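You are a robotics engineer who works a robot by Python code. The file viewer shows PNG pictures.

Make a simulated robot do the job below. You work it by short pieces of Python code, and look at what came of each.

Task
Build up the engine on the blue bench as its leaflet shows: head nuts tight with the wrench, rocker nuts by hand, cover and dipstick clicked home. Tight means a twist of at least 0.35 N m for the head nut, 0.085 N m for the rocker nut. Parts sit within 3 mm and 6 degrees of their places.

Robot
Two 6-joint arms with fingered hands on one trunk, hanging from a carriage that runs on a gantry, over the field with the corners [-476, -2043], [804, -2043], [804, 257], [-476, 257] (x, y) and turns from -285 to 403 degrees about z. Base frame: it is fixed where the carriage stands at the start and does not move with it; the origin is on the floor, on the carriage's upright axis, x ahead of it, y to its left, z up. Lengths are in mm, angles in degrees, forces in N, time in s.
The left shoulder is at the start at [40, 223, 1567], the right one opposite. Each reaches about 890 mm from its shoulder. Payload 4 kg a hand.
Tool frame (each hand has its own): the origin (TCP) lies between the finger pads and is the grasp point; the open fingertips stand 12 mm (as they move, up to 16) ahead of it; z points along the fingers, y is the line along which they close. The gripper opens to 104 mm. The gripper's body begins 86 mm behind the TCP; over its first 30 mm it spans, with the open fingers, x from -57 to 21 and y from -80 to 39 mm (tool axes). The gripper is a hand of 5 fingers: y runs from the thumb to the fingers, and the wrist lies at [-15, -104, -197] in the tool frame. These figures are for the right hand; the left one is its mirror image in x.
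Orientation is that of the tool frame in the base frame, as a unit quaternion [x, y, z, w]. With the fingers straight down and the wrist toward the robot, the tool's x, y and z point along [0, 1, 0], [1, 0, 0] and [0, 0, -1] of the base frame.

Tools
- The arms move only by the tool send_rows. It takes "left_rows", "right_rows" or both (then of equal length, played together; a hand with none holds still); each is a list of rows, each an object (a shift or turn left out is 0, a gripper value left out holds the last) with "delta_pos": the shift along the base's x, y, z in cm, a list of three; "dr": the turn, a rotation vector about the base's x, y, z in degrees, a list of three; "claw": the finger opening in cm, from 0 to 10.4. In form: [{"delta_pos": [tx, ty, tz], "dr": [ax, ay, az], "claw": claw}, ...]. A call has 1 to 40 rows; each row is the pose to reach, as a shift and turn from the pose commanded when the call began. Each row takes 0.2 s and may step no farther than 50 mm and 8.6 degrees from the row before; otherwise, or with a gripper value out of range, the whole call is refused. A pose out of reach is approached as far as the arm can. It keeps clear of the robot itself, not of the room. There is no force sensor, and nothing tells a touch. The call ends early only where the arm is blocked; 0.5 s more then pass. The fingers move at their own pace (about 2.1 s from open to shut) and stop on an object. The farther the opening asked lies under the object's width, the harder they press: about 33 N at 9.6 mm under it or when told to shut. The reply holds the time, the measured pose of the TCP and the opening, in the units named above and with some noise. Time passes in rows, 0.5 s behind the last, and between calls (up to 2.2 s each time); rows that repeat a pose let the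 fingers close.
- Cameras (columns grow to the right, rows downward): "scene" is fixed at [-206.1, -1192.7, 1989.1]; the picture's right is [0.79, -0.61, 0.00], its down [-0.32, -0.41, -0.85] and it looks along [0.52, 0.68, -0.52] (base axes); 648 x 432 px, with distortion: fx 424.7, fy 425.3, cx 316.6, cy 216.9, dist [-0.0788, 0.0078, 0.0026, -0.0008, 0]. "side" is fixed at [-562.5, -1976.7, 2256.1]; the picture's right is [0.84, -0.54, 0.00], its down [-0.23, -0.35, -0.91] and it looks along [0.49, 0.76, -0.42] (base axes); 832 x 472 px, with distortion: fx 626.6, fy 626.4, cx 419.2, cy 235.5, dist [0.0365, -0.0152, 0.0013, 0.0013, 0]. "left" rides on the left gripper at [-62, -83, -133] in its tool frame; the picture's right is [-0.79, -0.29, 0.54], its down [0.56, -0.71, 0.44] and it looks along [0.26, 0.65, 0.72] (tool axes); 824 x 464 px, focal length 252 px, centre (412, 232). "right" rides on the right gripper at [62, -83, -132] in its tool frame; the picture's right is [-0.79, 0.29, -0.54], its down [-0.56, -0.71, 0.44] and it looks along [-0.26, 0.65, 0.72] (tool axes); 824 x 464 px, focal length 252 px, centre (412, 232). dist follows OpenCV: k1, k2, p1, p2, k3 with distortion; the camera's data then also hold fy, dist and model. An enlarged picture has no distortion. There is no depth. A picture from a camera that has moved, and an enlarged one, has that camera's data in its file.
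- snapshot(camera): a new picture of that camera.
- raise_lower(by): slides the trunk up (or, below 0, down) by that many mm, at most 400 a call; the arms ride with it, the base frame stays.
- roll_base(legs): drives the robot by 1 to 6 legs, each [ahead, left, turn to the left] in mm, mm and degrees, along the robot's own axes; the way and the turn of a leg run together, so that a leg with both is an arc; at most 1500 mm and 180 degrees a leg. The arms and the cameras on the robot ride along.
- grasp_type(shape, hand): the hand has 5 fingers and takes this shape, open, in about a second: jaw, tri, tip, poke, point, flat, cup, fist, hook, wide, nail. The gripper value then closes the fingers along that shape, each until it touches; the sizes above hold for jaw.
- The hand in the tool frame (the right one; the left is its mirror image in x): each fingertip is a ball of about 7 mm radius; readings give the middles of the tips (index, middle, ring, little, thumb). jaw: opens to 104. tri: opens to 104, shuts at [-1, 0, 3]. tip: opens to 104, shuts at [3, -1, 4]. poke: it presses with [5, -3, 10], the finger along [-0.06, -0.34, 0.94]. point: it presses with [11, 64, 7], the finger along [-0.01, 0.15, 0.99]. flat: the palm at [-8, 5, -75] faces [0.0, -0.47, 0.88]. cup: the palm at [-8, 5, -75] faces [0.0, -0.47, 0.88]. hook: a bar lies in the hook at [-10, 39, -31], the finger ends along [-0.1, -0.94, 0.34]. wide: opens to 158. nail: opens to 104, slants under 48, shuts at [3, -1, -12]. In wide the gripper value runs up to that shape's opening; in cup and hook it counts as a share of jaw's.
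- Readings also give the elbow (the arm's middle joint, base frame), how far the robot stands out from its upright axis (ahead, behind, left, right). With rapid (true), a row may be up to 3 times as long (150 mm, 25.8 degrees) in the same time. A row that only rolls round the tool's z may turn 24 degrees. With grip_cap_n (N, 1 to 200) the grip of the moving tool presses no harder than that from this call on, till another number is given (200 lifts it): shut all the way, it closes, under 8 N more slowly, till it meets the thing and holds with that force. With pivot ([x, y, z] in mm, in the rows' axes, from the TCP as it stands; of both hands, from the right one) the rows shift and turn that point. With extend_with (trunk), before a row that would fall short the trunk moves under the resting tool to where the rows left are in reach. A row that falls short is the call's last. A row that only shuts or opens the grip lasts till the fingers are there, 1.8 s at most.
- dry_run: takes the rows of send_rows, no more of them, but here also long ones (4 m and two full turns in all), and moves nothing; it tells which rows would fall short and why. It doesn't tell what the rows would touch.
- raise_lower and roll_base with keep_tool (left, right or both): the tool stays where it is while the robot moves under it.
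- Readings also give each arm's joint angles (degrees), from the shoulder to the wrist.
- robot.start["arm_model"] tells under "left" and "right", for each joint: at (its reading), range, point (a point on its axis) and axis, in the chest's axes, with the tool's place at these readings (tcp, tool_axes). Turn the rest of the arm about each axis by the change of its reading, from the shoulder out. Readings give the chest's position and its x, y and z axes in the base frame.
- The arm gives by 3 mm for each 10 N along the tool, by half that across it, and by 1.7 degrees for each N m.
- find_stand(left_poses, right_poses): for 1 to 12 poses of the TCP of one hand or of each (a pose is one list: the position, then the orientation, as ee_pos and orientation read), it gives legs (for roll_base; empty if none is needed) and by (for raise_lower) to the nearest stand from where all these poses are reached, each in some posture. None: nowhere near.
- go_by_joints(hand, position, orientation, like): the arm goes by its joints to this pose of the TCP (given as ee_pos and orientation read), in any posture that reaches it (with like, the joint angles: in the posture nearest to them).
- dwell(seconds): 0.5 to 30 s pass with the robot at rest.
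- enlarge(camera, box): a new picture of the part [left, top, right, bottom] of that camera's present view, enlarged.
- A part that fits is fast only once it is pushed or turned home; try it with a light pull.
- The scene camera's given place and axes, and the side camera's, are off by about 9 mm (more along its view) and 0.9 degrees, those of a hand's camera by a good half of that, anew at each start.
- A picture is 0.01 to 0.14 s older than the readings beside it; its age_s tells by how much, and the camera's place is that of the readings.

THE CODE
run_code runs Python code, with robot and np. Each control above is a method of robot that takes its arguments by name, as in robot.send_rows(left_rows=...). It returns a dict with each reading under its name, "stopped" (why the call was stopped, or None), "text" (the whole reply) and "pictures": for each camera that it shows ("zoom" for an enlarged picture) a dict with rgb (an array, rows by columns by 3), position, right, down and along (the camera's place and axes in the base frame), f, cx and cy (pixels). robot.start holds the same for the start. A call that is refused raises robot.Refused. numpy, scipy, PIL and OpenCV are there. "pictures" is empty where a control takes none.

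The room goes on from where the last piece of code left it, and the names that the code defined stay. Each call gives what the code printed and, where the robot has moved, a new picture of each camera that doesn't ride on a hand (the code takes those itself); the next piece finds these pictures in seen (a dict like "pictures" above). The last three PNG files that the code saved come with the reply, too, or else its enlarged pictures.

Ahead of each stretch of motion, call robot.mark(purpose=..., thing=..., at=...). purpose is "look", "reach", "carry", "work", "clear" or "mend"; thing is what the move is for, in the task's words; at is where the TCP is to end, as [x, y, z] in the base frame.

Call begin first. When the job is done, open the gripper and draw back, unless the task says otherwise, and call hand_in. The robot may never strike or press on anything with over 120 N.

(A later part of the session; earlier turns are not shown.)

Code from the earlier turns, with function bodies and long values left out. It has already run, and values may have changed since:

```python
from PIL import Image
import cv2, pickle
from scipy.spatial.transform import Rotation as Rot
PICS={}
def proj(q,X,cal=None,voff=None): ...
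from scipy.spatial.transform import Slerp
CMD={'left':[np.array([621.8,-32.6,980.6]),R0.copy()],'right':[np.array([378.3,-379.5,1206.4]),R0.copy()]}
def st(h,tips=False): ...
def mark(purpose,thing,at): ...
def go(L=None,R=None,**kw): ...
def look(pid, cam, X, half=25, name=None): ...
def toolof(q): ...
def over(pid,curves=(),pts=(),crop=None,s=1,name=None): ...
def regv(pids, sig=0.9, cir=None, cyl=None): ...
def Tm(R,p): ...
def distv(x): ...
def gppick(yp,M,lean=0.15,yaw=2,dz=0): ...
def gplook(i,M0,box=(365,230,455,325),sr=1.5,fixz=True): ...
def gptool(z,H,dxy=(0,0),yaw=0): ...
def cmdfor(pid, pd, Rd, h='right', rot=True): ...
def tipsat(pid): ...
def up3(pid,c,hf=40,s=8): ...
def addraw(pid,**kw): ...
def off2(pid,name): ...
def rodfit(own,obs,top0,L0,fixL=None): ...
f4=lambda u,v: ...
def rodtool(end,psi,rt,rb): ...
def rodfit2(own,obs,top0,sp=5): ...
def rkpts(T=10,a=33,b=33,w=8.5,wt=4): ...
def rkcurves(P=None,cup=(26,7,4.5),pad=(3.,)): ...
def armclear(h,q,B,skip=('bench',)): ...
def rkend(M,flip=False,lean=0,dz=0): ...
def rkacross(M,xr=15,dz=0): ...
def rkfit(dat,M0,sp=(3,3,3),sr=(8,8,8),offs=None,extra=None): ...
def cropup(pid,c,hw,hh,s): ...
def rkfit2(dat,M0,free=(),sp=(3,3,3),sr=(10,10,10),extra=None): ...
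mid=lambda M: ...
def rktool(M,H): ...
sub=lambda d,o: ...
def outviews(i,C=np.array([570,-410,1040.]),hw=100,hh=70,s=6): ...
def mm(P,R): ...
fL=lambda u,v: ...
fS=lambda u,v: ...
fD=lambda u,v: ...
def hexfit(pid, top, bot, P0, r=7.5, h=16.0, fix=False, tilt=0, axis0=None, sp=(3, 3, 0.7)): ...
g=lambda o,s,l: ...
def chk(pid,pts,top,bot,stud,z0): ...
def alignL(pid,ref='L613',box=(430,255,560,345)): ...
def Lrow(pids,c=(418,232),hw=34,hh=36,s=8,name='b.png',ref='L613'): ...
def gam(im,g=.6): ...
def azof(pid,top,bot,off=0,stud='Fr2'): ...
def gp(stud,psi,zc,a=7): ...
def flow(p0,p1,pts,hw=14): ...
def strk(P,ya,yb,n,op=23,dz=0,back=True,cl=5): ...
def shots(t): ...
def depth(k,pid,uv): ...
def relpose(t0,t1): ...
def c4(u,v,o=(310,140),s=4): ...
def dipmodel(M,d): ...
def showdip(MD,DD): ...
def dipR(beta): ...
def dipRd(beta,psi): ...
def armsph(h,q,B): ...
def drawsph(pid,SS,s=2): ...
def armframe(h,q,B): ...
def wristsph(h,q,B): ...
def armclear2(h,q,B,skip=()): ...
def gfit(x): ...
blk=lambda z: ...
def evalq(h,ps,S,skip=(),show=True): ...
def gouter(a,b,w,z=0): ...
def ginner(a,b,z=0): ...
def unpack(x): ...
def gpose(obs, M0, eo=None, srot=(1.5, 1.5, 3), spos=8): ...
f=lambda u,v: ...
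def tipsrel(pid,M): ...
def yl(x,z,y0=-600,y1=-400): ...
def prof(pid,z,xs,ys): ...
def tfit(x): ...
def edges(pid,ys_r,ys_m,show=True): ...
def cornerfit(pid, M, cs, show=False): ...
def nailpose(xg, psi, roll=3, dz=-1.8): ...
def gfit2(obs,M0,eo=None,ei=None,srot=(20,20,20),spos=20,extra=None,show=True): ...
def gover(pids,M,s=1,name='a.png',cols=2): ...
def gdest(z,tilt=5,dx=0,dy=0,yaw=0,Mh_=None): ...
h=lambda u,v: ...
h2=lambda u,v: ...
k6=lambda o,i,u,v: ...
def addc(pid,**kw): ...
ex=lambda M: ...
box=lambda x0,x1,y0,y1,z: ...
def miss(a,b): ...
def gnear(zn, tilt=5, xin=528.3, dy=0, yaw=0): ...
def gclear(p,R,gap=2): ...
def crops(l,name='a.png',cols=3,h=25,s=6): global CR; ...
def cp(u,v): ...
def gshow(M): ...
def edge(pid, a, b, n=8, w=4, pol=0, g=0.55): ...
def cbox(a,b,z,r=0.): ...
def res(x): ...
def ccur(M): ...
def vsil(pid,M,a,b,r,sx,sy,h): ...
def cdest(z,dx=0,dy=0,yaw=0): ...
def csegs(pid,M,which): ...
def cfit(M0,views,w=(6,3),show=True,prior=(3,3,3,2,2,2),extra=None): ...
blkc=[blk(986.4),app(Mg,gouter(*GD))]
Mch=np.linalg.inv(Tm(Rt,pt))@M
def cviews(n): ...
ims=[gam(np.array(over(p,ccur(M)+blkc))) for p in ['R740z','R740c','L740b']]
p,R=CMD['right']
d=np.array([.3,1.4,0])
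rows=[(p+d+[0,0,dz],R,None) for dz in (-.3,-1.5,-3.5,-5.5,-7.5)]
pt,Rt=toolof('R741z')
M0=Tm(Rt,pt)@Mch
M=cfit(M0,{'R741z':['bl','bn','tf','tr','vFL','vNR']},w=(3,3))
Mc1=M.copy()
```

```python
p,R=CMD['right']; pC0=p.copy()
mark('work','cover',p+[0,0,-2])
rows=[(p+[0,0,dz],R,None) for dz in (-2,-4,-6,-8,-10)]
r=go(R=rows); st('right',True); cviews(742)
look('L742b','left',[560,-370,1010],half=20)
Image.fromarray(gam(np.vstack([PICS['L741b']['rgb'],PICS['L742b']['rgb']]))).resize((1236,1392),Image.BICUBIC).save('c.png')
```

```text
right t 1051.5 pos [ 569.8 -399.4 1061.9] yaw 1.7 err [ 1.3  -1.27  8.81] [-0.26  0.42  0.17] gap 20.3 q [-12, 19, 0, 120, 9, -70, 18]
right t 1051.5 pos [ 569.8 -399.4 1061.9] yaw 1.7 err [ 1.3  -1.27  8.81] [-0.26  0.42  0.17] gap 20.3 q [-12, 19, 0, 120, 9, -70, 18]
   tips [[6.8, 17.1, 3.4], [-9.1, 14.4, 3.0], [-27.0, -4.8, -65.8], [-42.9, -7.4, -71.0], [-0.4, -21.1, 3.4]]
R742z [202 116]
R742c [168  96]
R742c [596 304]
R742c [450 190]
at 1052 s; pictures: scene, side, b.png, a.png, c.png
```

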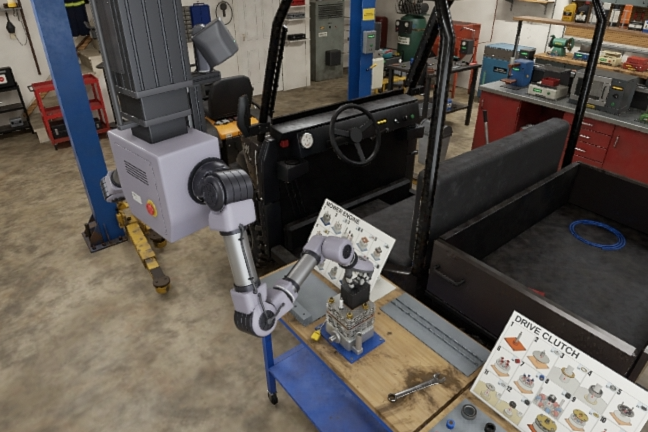

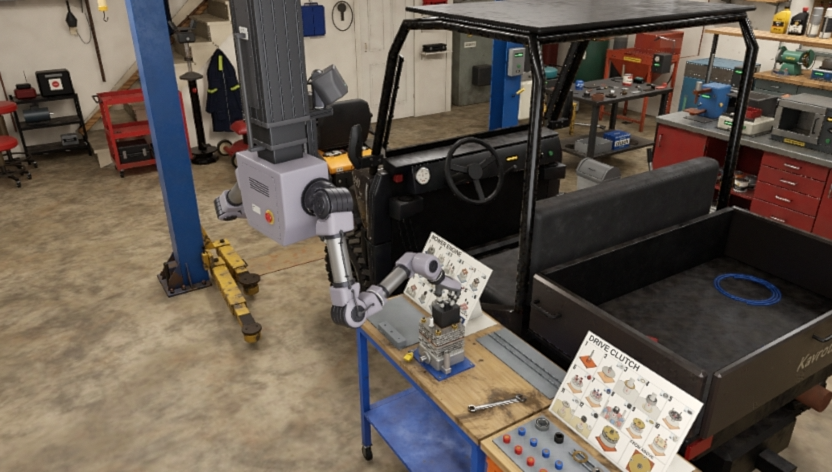

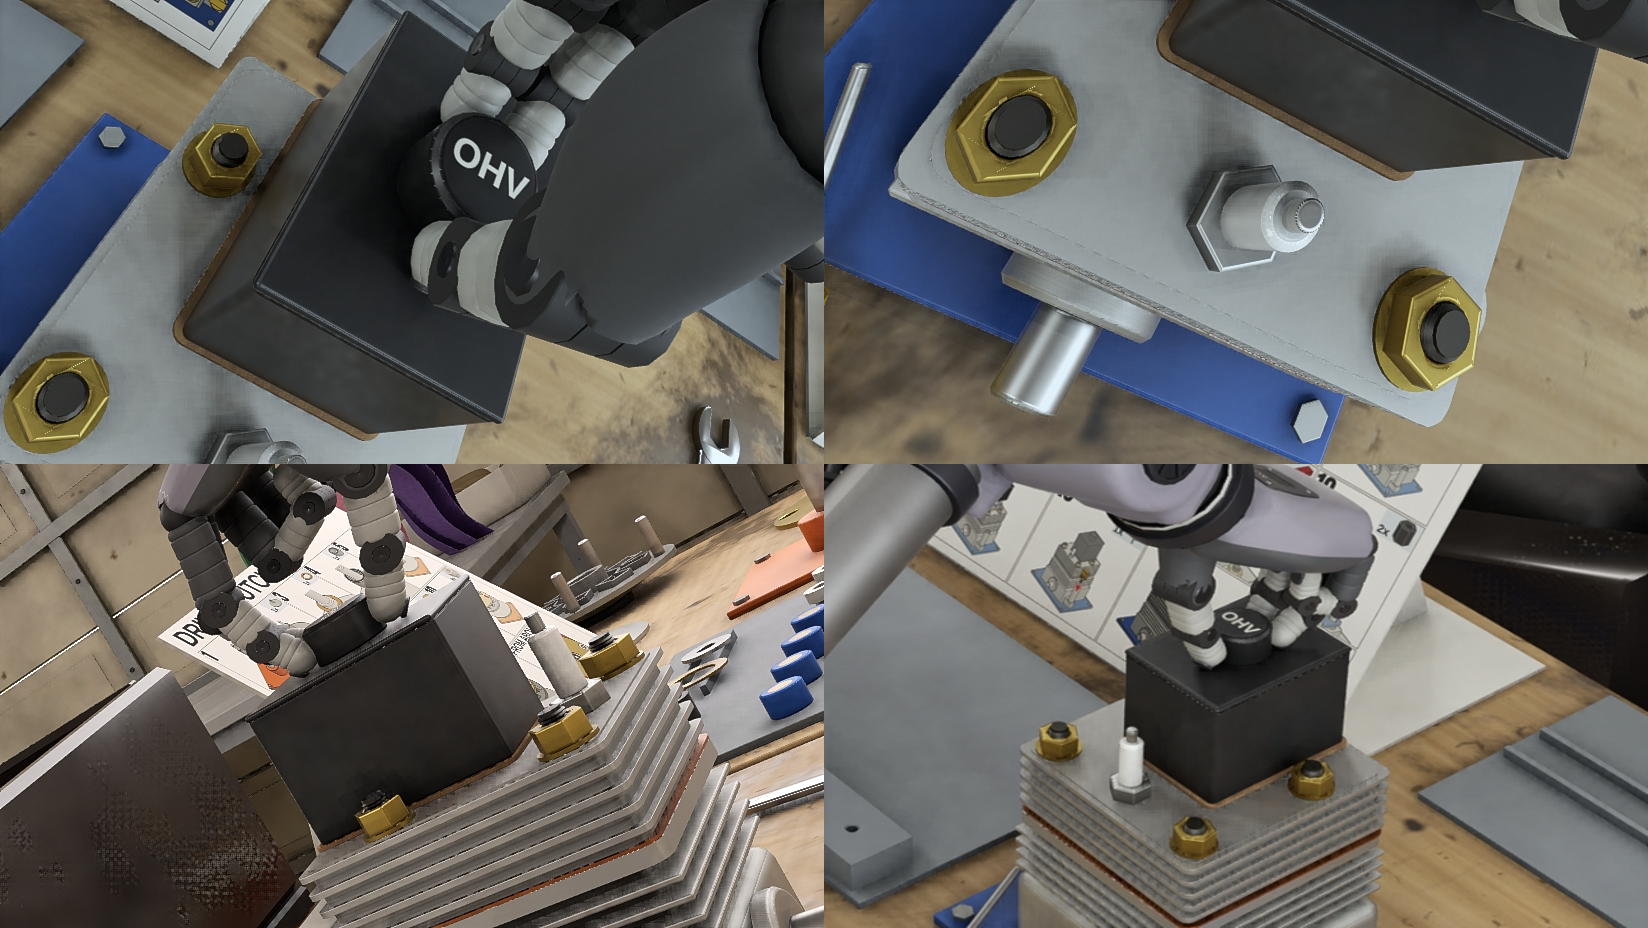

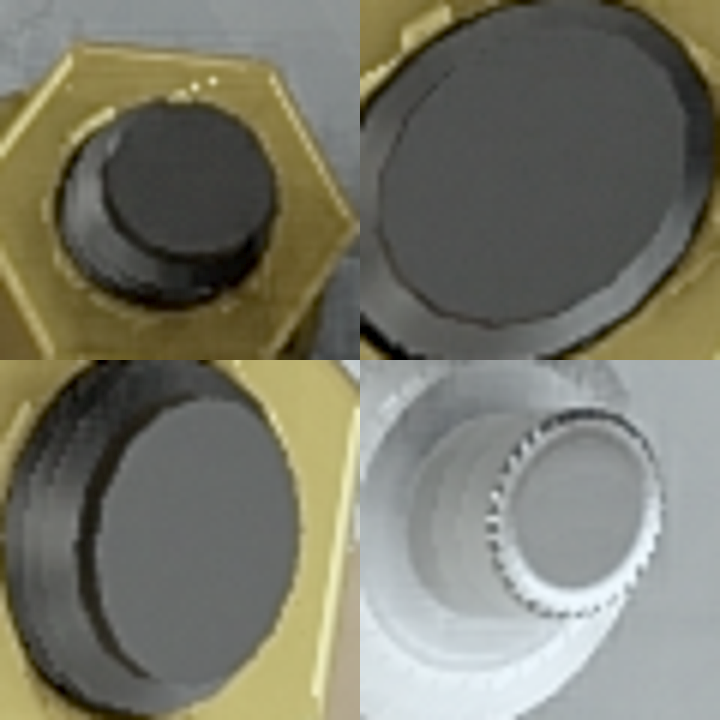

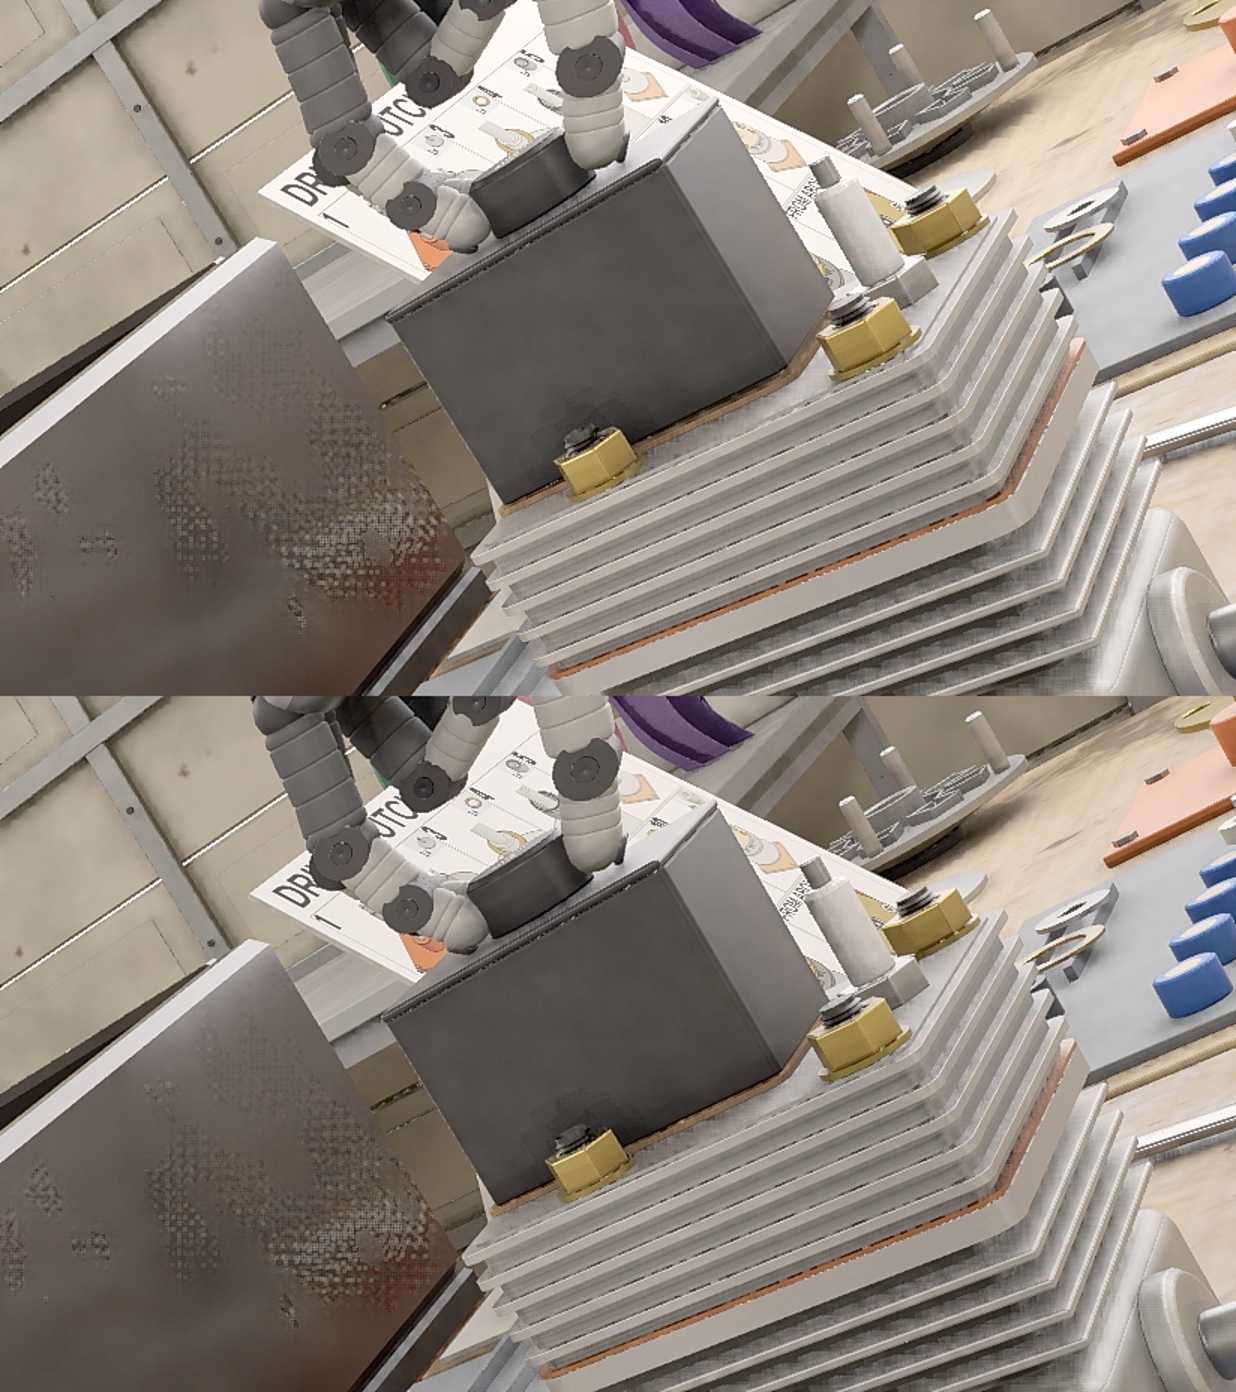

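```python
addc('R742z',sB=cp(189,178)); addc('R742c',sA=cp(534,174),sD=cp(199,541),Fplug=cp(580,509)); regv(['R742z','R742c'],sig=1.5)
pt,Rt=toolof('R742z'); M0=Tm(Rt,pt)@Mch; print(pt,M0[:3,3])
M=cfit(Mc1,{'R742z':['bl','bn','tf','tr','vFL','vNR']},w=(5,3)); Mc2=M.copy()
p,R=CMD['right']
mark('work','cover',pC0+[0,0,1])
rows=[(pC0+[0,0,dz],R,None) for dz in (-6,-3,-1,.8,2.2)]
r=go(R=rows); st('right',True); cviews(743)
look('L743b','left',[560,-370,1010],half=20)
Image.fromarray(gam(np.vstack([PICS['L742b']['rgb'],PICS['L743b']['rgb']]))).resize((1236,1392),Image.BICUBIC).save('c.png')
```

```text
R742z off [-0.26 -0.2  -1.33] [ 0.   -0.05 -0.01] res [ 0.1 -1.   1.6 -0.1  0.1 -0.5 -3.4  3.7]
[ 569.02 -399.01 1060.79] [ 567.64 -397.91  981.56]
d [-0.25 -0.04 -1.15  0.32 -0.8  -0.12] sd [0.1  0.13 0.3  0.27 0.18 0.14]
R742z bl [ 0.2  0.2  0.2 -0.   1.7  1.5  2.  -0.5 -0.8 -0.8]
R742z bn [ 0.3  0.3  0.   0.   0.   0.   0.1  0.1 -0.2 -0.2]
R742z tf [-0.4 -0.1 -0.4 -0.4 -0.1]
R742z tr [-0.2 -0.3 -0.3 -0.3 -0.3]
R742z vFL [-2.4 -0.5 -0.3 -0.3 -0.1  0.1  0.3  0.3  0.5  0.5]
R742z vNR [ 0.3 -0.  -0.1  0.  -0.  -0.1  0.  -0.1 -0.1 -0.2]
bottom centre [ 567.37 -398.35  982.22] off [ 0.17 -0.15] rot [-0.36 -0.37 -0.13]
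right t 1052.9 pos [ 568.2 -398.8 1064.4] yaw 1.6 err [-0.3  -0.67 -0.89] [-0.01  0.34  0.08] gap 20.2 q [-12, 19, 0, 120, 9, -70, 18]
right t 1052.9 pos [ 568.2 -398.8 1064.4] yaw 1.6 err [-0.3  -0.67 -0.89] [-0.01  0.34  0.08] gap 20.2 q [-12, 19, 0, 120, 9, -70, 18]
   tips [[6.8, 17.9, 4.0], [-9.9, 16.2, 3.8], [-27.0, -4.8, -65.8], [-42.9, -7.4, -71.0], [-1.4, -19.2, 3.8]]
R743z [205 114]
R743c [170  98]
R743c [591 303]
R743c [447 190]
at 1053 s; pictures: scene, side, b.png, a.png, c.png
```

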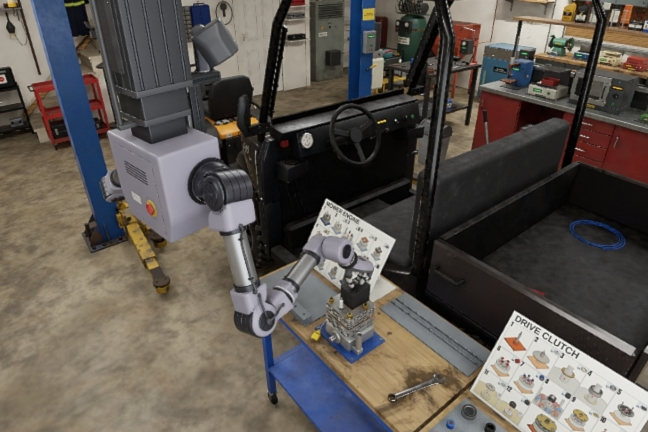

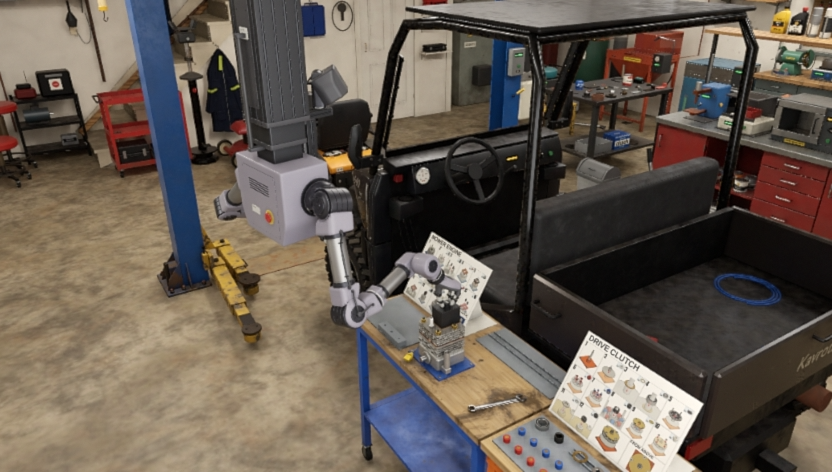

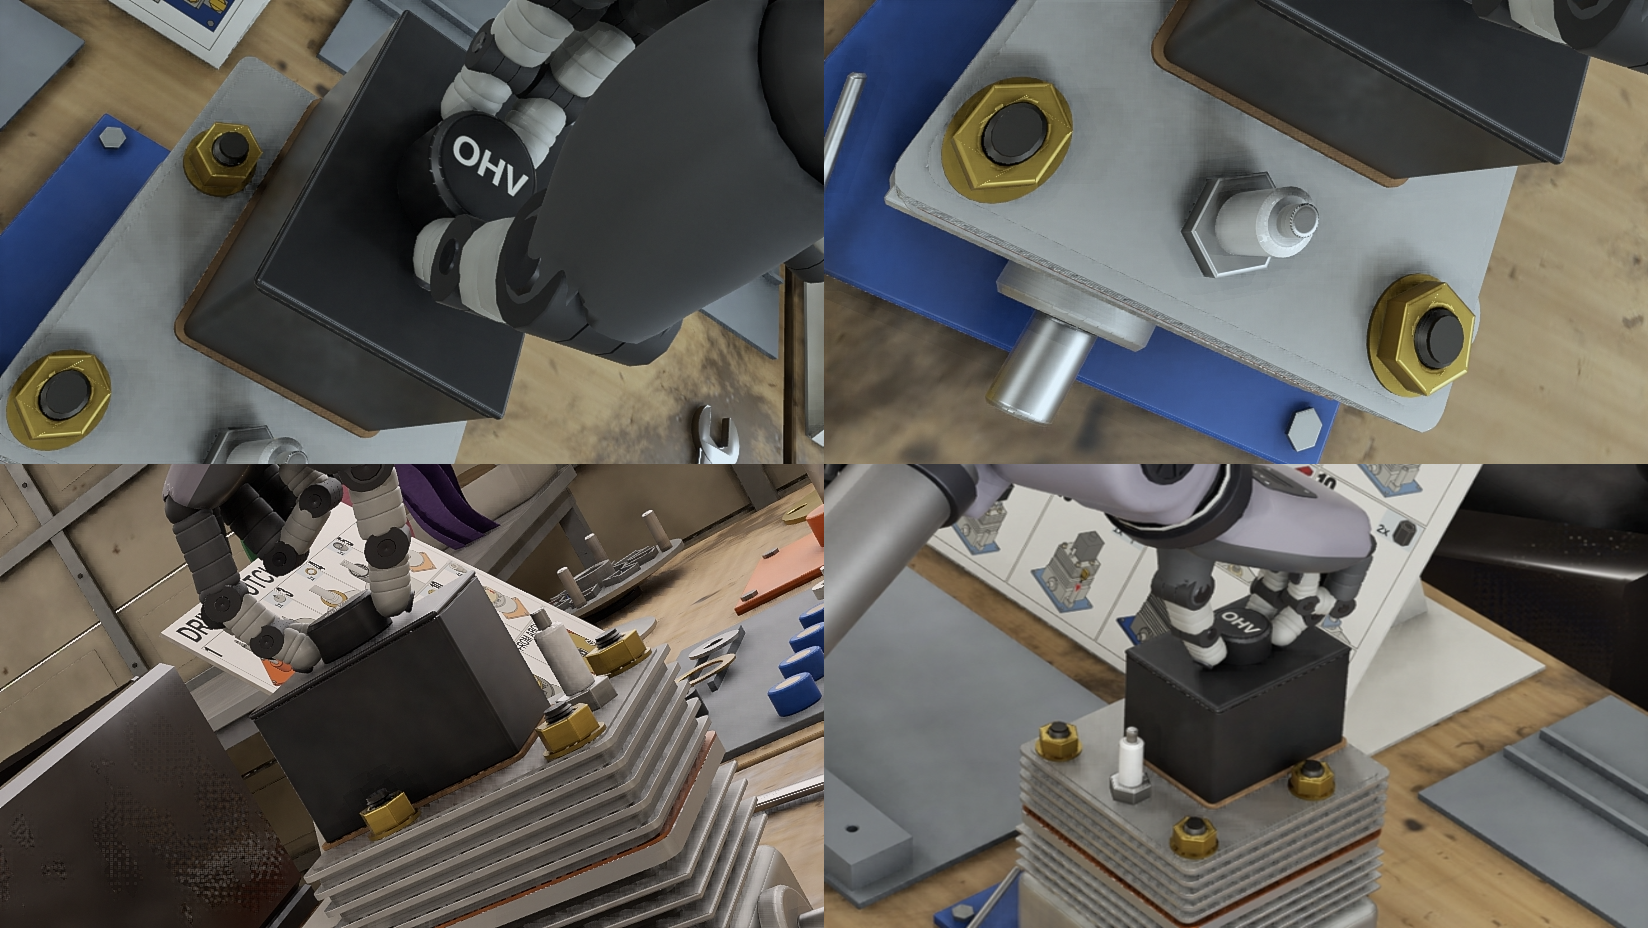

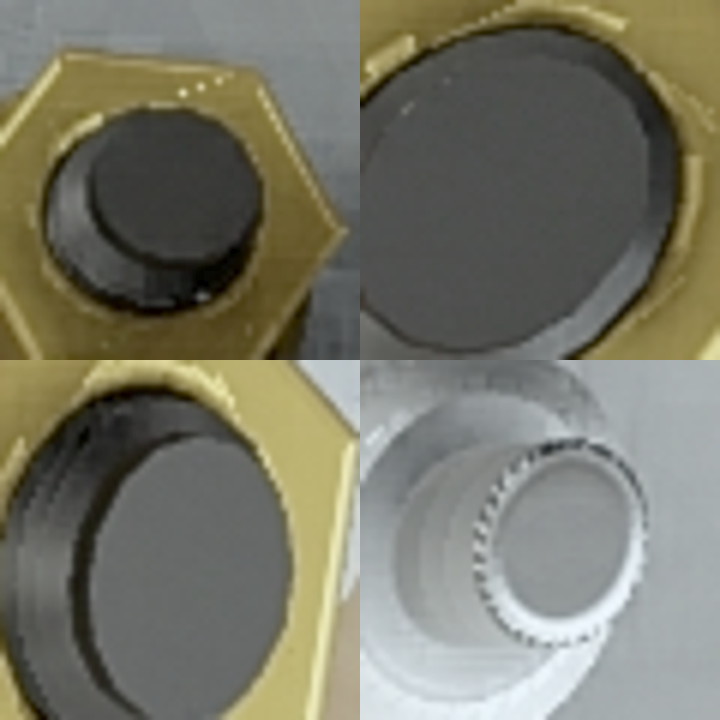

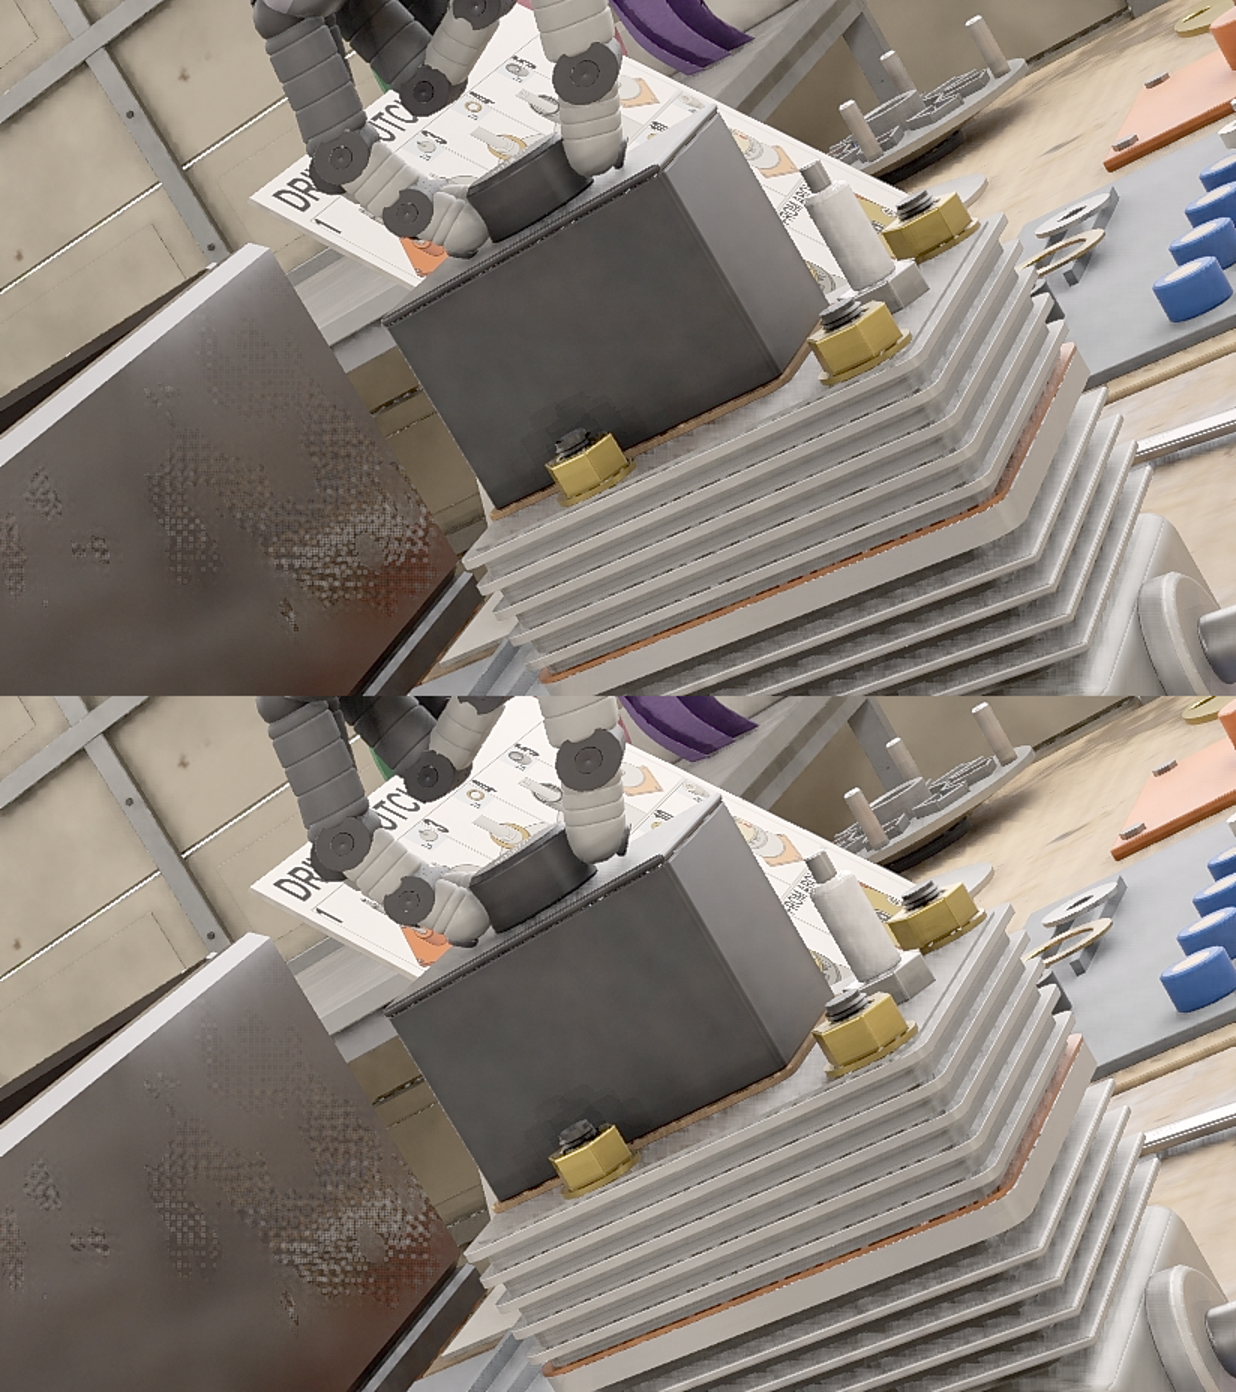

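```python
def shift(p1,p2,box):
    a=cv2.GaussianBlur(gam(PICS[p1]['rgb']).astype(np.float32).mean(2),(0,0),1.); b=cv2.GaussianBlur(gam(PICS[p2]['rgb']).astype(np.float32).mean(2),(0,0),1.)
    x0,y0,x1,y1=[int(v) for v in box]; t=a[y0:y1,x0:x1]; m=10; c=cv2.matchTemplate(b[y0-m:y1+m,x0-m:x1+m],t,cv2.TM_CCOEFF_NORMED); j,i=np.unravel_index(c.argmax(),c.shape)
    f=lambda l,c0,r:0.5*(l-r)/(l-2*c0+r)
    return np.array([i-m+f(c[j,i-1],c[j,i],c[j,i+1]),j-m+f(c[j-1,i],c[j,i],c[j+1,i])]).round(2)
def cshift(p1,p2):
    o=[]
    for X in ([525.5,-366.4,1049.5],[525.5,-430,1049.5],[609,-430,1049.5],[567.2,-398.2,1067.5],[501,-446,996]):
        c=proj(p1,np.array(X)); o.append(shift(p1,p2,[c[0]-14,c[1]-14,c[0]+14,c[1]+14]))
    print(p1,p2,[v.tolist() for v in o])
print('px per mm',proj('S742',np.array([525.5,-430,1050.5]))-proj('S742',np.array([525.5,-430,1049.5])))
cshift('S742','S741'); cshift('S742','S743')
p,R=CMD['right']
r=go(R=[(p+[0,0,1],R,None),(p+[0,0,2],R,None)]); st('right',True); cviews(744); cshift('S742','S744')
```

```text
px per mm [ 0.07 -1.35]
S742 S741 [[0.77, 0.05], [1.22, -3.1], [1.08, -1.75], [1.43, -2.44], [-0.09, 0.25]]
S742 S743 [[-0.0, 0.0], [0.08, 0.02], [-0.0, 0.01], [0.04, -0.02], [-0.0, -0.01]]
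right t 1053.8 pos [ 568.7 -398.7 1068.6] yaw 1.6 err [ 0.2  -0.57  1.31] [-0.17  0.18  0.08] gap 19.6 q [-12, 19, 0, 120, 9, -71, 18]
right t 1053.8 pos [ 568.7 -398.7 1068.6] yaw 1.6 err [ 0.2  -0.57  1.31] [-0.17  0.18  0.08] gap 19.6 q [-12, 19, 0, 120, 9, -71, 18]
   tips [[6.8, 17.9, 4.0], [-9.9, 16.2, 3.8], [-27.0, -4.8, -65.8], [-42.9, -7.4, -71.0], [-1.4, -19.2, 3.8]]
R744z [197 128]
R744c [173  99]
R744c [588 300]
R744c [445 190]
S742 S744 [[2.07, 1.62], [3.87, -8.43], [3.07, -9.51], [3.09, -9.16], [-0.02, 0.03]]
at 1054 s; pictures: scene, side, b.png, a.png
```

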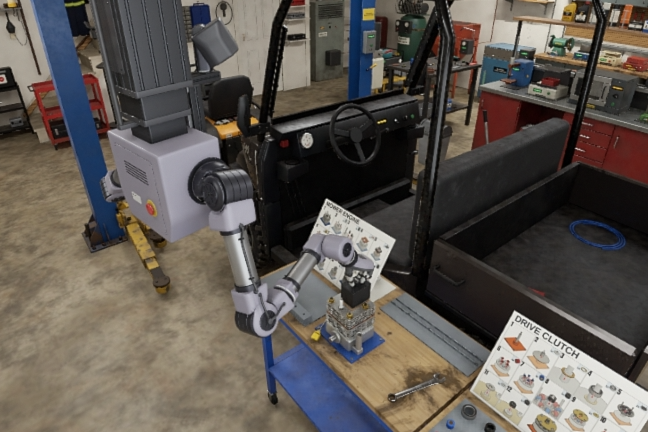

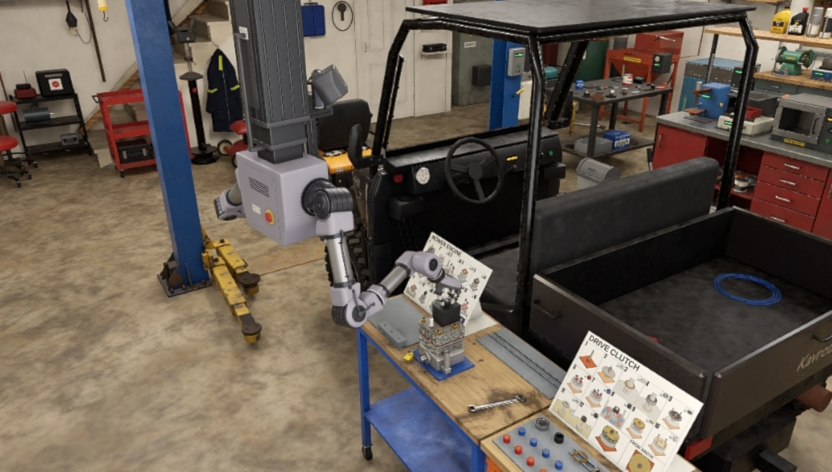

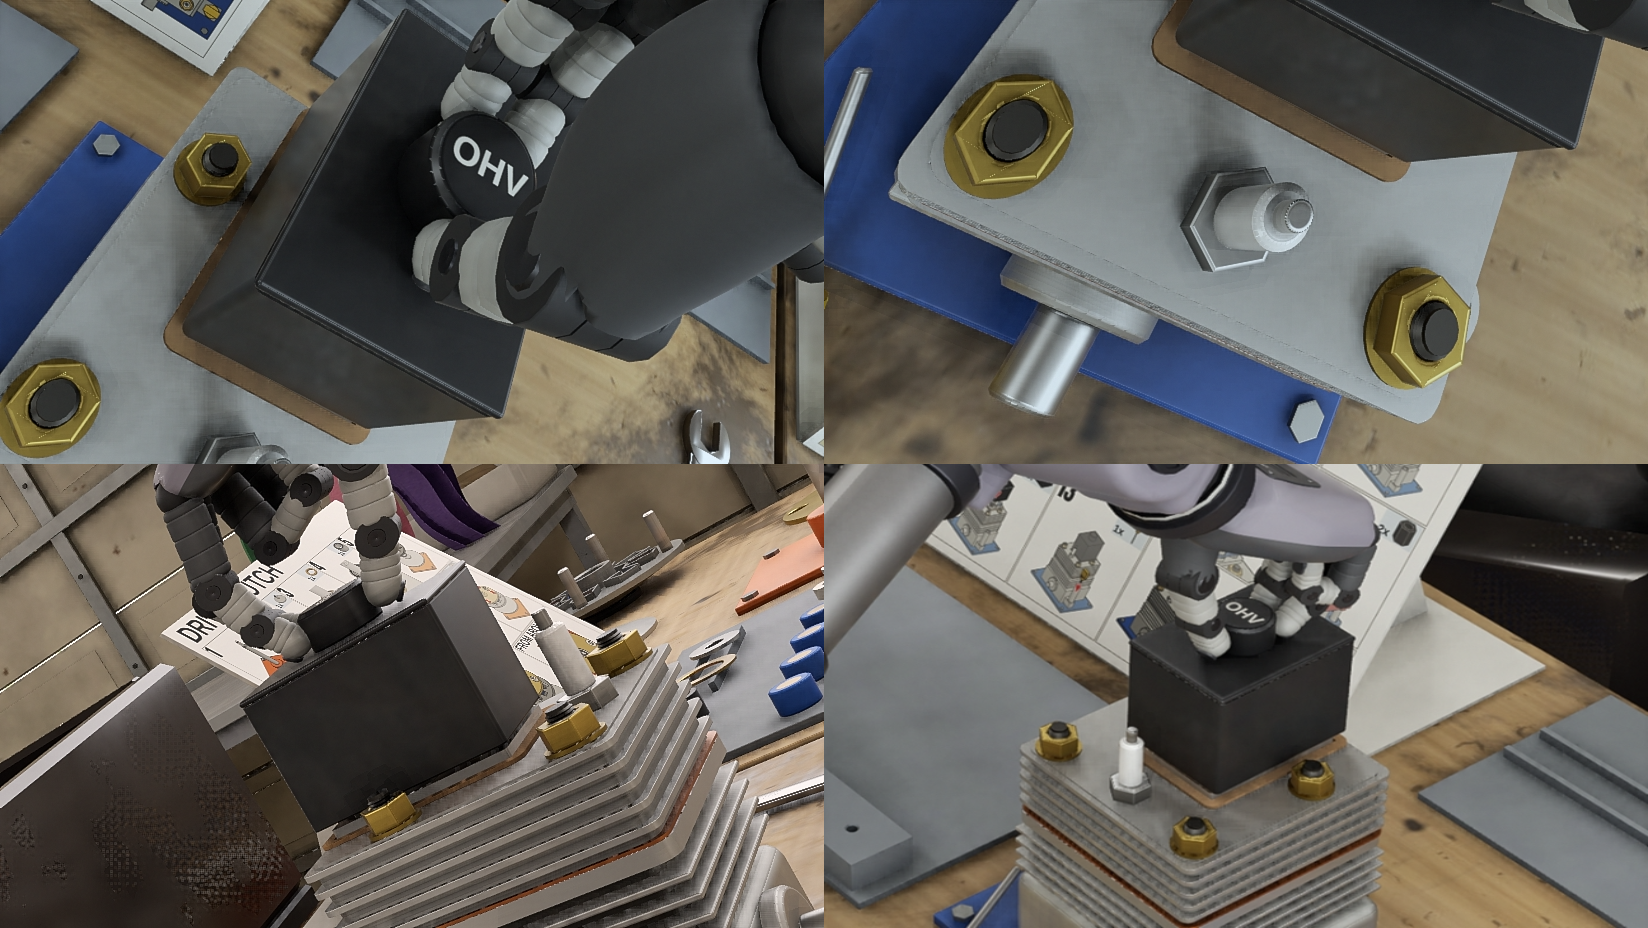

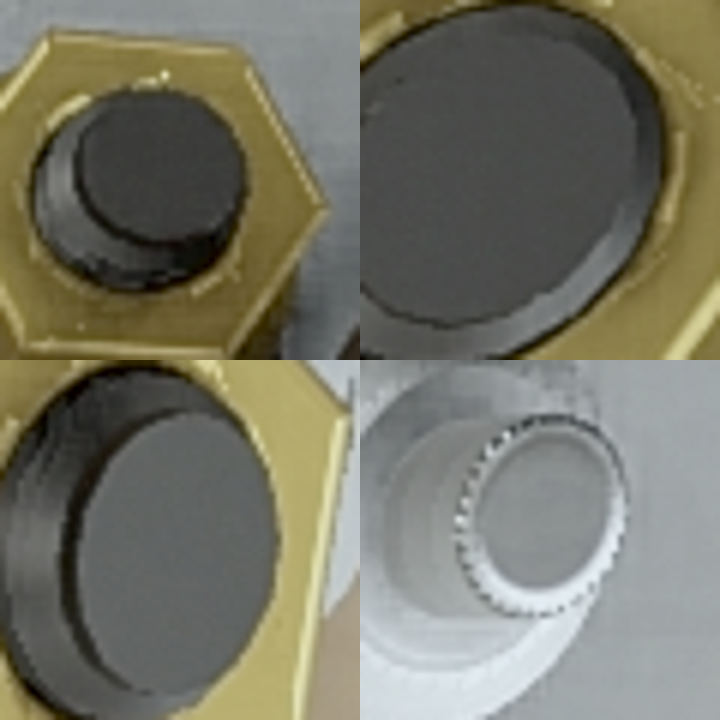

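```python
addc('R744z',sB=cp(163,163)); addc('R744c',sA=cp(487,176),sD=cp(179,552),Fplug=cp(543,511)); regv(['R744z','R744c'],sig=1.5)
pt4,Rt4=toolof('R744z'); M4=cfit(Tm(Rt4,pt4)@Mch,{'R744z':['bl','bn','tf','tr','vFL','vNR']},w=(4,3)); print(pt4)
o=[np.array(v) for v in ([205,114],[170,98],[591,303],[447,190])]
addc('R743z',sB=o[0]+np.array([177,185])/6); addc('R743c',sA=o[1]+np.array([498-360,200])/6,sD=o[2]+np.array([192,578-360])/6,Fplug=o[3]+np.array([562-360,539-360])/6); regv(['R743z','R743c'],sig=1.5)
pt3,Rt3=toolof('R743z'); M3=cfit(Mc2,{'R743z':['bl','bn','tf','tr','vFL','vNR']},w=(4,3)); print(pt3)
for n in (740,741,742,743,744):
    print(n,shift('L740','L%d'%n,[600,250,720,380]),shift('L740','L%d'%n,[690,30,800,150]))
for a,b in (('R740z','R744z'),('R744z','R743z'),('R744z','R742z'),('R744z','R741z')):
    print(a,b,shift(a,b,[245,265,285,305]),shift(a,b,[480,395,520,430]),shift(a,b,[450,125,530,200]))
```

```text
R744z off [ 0.25 -1.28 -2.23] [-0.01 -0.05 -0.02] res [ 0.2 -0.6  2.2 -0.2  0.  -0.5 -2.7  3.5]
d [ 0.85  0.44 -0.54  0.53 -0.85  0.38] sd [0.13 0.1  0.3  0.21 0.21 0.14]
R744z bl [-0.2  0.3 -0.2 -0.2 -0.2 -0.  -0.  -0.3 -0.  -0.1]
R744z bn [-0.3 -0.  -0.3 -0.1 -0.3 -0.3 -0.6 -0.3 -0.4  1.6]
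R744z tf [ 0.4  0.4  0.4  0.4 -1.4]
R744z tr [0.1 0.1 0.1 0.  0. ]
R744z vFL [ 0.1  0.4 -0.4 -0.1 -0.1 -0.  -0.  -0.   0.   0.3]
R744z vNR [ 0.5  0.   0.1 -0.2 -0.2 -0.2 -0.4 -0.4 -0.4 -0.6]
bottom centre [ 569.39 -397.84  988.26] off [2.19 0.36] rot [ 0.41 -0.87  0.63]
[ 569.45 -399.33 1068.04]
R743z off [ 0.69 -0.51 -2.31] [ 0.   -0.07 -0.01] res [ 0.2 -1.   2.3 -0.1 -0.  -0.7 -2.6  3.6]
d [-0.11  0.11  0.14 -0.05  0.05  0.02] sd [0.1  0.13 0.29 0.26 0.18 0.14]
R743z bl [ 0.5  0.2  0.2 -0.  -0.3  1.2  2.   1.  -0.7 -0.7]
R743z bn [ 0.3  0.3  0.3  0.   0.   0.   0.   0.   0.  -0.2]
R743z tf [-0.2 -0.2 -0.2 -0.2 -0.3]
R743z tr [-0.  -0.3 -0.3 -0.3 -0.5]
R743z vFL [-2.5 -0.5 -0.2 -0.2  0.   0.   0.5  0.3  0.8  0.8]
R743z vNR [ 0.2 -0.1 -0.1  0.2 -0.  -0.  -0.  -0.  -0.  -0.3]
bottom centre [ 567.26 -398.24  982.36] off [ 0.06 -0.04] rot [-0.41 -0.32 -0.12]
[ 568.06 -398.87 1061.7 ]
740 [0. 0.] [-0. -0.]
741 [0.2  0.43] [-0.12 -0.04]
742 [-8.25  2.72] [-8.46  4.79]
743 [-1.25  0.51] [-0.64  0.13]
744 [-0.11  0.66] [ 0.67 -0.04]
R740z R744z [-1.01  2.12] [-1.7   0.74] [-0.19  1.99]
R744z R743z [-0.08 -1.2 ] [0.21 0.78] [-0.19 -0.32]
R744z R742z [-1.54  1.69] [0.56 5.06] [0.66 2.01]
R744z R741z [ 0.12 -2.72] [ 2.35 -0.15] [ 0.22 -2.1 ]
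at 1054 s; pictures: none, as the robot has not moved
```

```python
Mch=np.linalg.inv(Tm(Rt4,pt4))@M4; pd,Rd=cdest(989.0); pt0,Rt0=toolof('R740z'); print(pd,pt0,np.degrees(Rot.from_matrix(Rd@Rt0.T).as_rotvec()))
p740=pC0-np.array([.3,1.4,-7.5]); pc=p740+(pd-pt0); p,R=CMD['right']; Rc=Rd@Rt0.T@R; Rc=Slerp([0,1],Rot.from_matrix([R,Rc]))(.6).as_matrix(); print(p,p740,pc)
# keep the rim where it was planned with the smaller turn
pc=pc+(Rd-Slerp([0,1],Rot.from_matrix([Rt0,Rd]))(.6).as_matrix())@Mch[:3,3]; print(pc)
mark('mend','cover',pC0)
rows=[(np.r_[pc[:2],pc[2]+dz],Rc,None) for dz in (1,8,14,16,13,7,2,0)]
r=go(R=rows); cviews(745)
```

```text
[ 568.47 -399.13 1068.78] [ 568.07 -400.45 1068.13] [-0.44  0.59 -0.59]
[ 568.5  -398.13 1067.29] [ 568.2  -399.53 1070.59] [ 568.59 -398.2  1071.24]
[ 568.27 -398.44 1071.24]
right t 1055.8 pos [ 568.5 -398.7 1070.7] yaw 1.1 err [ 0.23 -0.26 -0.54] [ 0.02 -0.25 -0.05] gap 19.2 q [-12, 19, 0, 121, 9, -71, 19]
R745z [199 125]
R745c [173 103]
R745c [588 299]
R745c [446 190]
at 1056 s; pictures: scene, side, b.png, a.png
```

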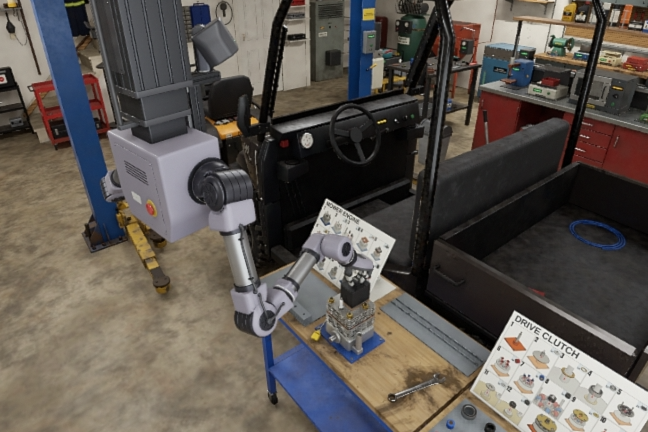

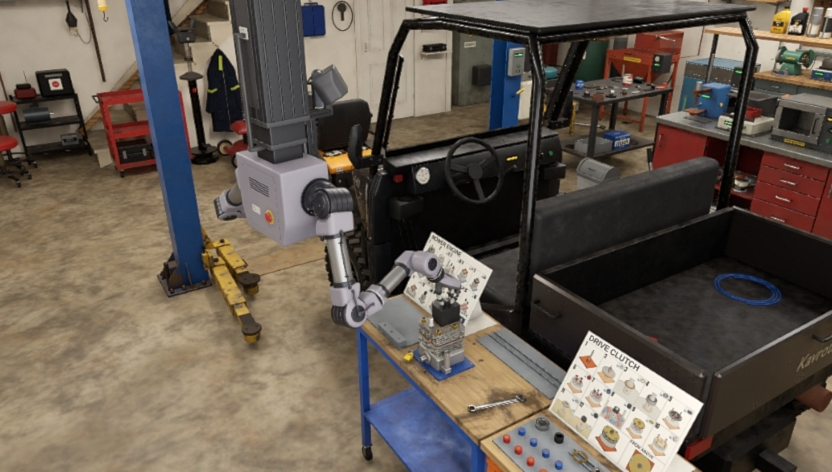

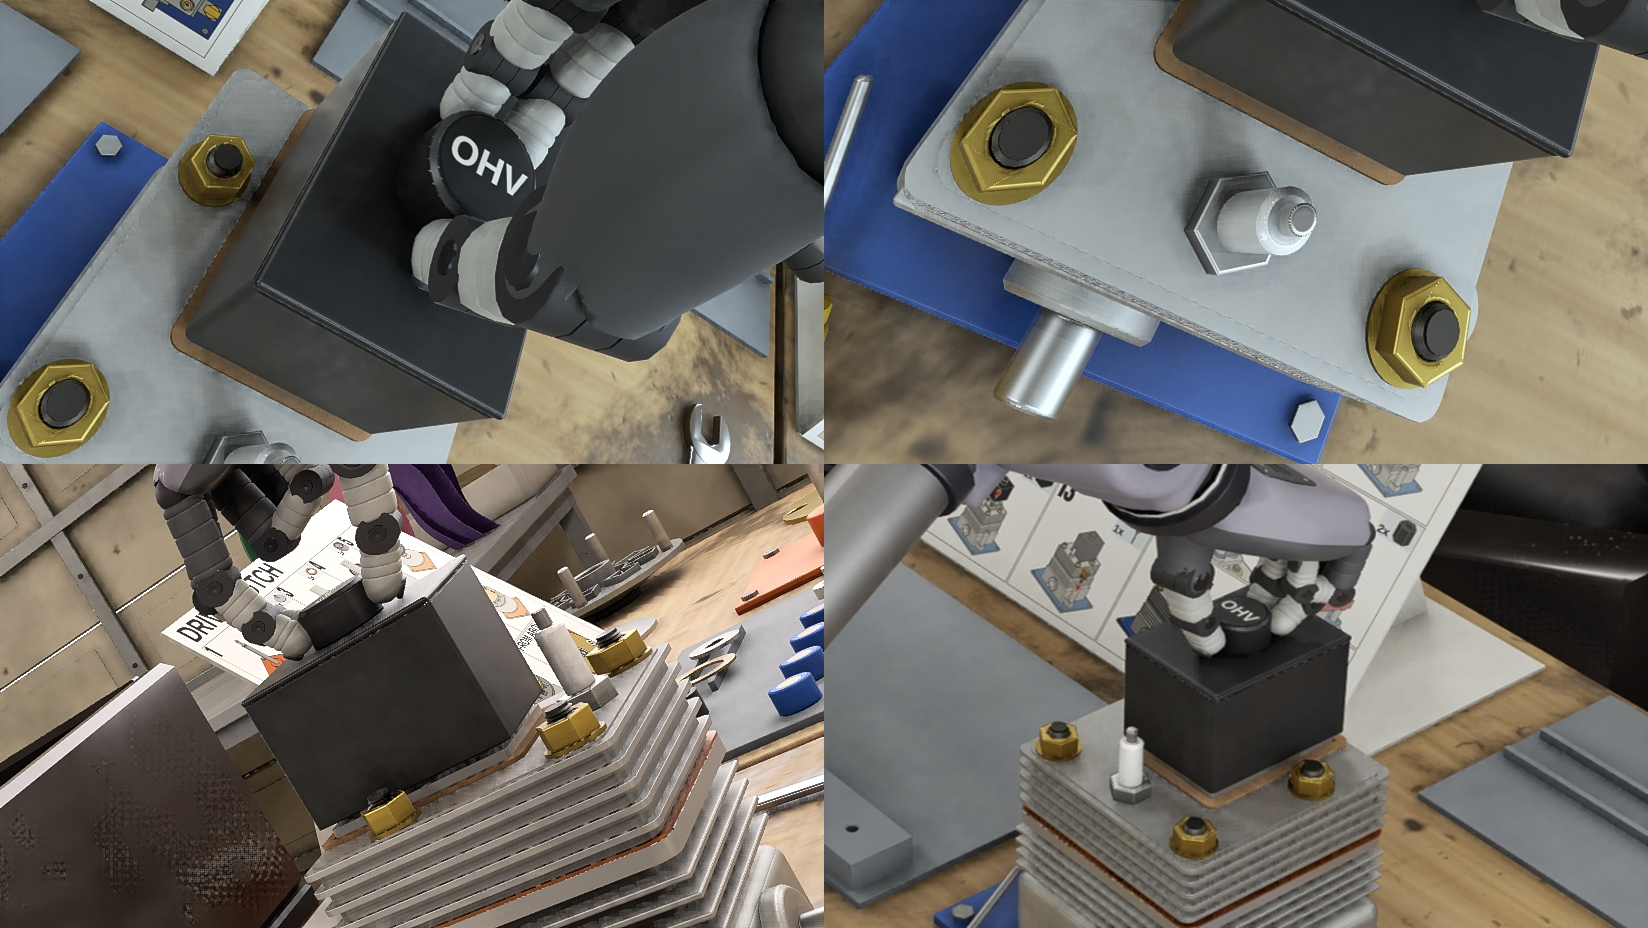

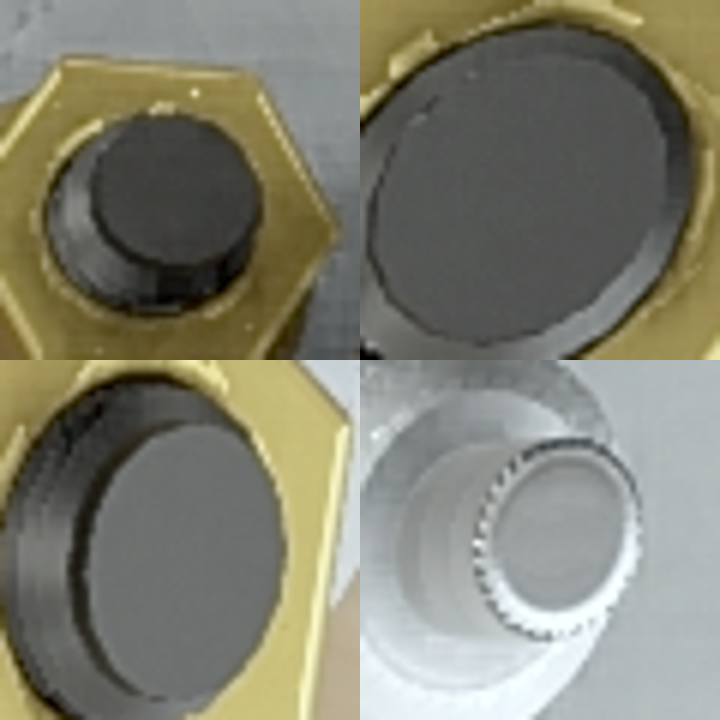

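```python
addc('R745z',sB=cp(178,190)); addc('R745c',sA=cp(519,200),sD=cp(187,561),Fplug=cp(559,535)); regv(['R745z','R745c'],sig=1.5)
pt5,Rt5=toolof('R745z'); M5=cfit(Tm(Rt5,pt5)@Mch,{'R745z':['bl','bn','tf','tr','vFL','vNR']},w=(4,3)); print(pt5,CMD['right'][0])
```

```text
R745z off [ 0.35 -0.1  -0.92] [-0.   -0.05 -0.01] res [-0.1 -0.7  2.1 -0.4  0.1 -0.4 -2.6  3.6]
d [-0.86 -0.19 -0.36  0.62  0.81 -0.51] sd [0.23 0.23 0.38 0.4  0.35 0.27]
R745z bl [-0.1 -0.4 -0.7 -0.6 -2.9  1.  -3.1 -3.2 -3.3 -3.4]
R745z bn [ 0.6  0.3 -0.1 -0.4 -0.7 -0.8 -1.2 -1.5 -1.6 -1.7]
R745z tf [ 1.   0.5  0.2 -0.1 -0.6]
R745z tr [ 0.1  0.   0.   0.  -0. ]
R745z vFL [ 0.2 -2.   0.8  0.3 -0.1 -0.8 -1.3 -1.7 -1.7 -1.6]
R745z vNR [ 1.   0.4  0.2 -0.4 -0.5 -1.2 -1.3 -2.  -1.8 -1.7]
bottom centre [ 567.32 -396.7   988.88] off [0.12 1.5 ] rot [ 1.04  0.01 -0.44]
[ 568.33 -398.02 1069.02] [ 568.27 -398.44 1071.24]
at 1056 s; pictures: none, as the robot has not moved
```

```python
M5=cfit(M5,{'R745z':['bl','bn','tf','tr','vFL','vNR']},w=(6,4,2))
Image.fromarray(gam(np.array(over('R745z',ccur(M5)+blkc,s=2)))).save('a.png'); Image.fromarray(gam(np.array(over('S745',ccur(M5)+blkc,s=2)))).save('b.png')
```

```text
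d [-0.15  1.49 -0.56  2.18  0.38 -0.11] sd [0.27 0.17 0.4  0.31 0.41 0.27]
R745z bl [-0.5 -0.5 -0.7 -0.2 -0.1 -1.1 -0.6 -0.8 -1.  -0.3]
R745z bn [ 0.5  0.3 -0.5 -0.7 -1.4 -1.4 -1.4 -1.3 -1.3 -1.3]
R745z tf [ 1.4  1.4  0.7 -0.1 -0.8]
R745z tr [0.2 0.2 0.  0.  0. ]
R745z vFL [-0.3 -0.   1.4  1.2 -0.1 -1.6 -1.7 -1.7 -1.2 -1. ]
R745z vNR [ 1.6  0.8  0.1 -0.5 -1.3 -1.6 -1.6 -1.7 -1.7 -1.8]
bottom centre [ 567.17 -395.22  988.33] off [-0.03  2.98] rot [ 3.22  0.4  -0.55]
at 1056 s; pictures: a.png, b.png
```

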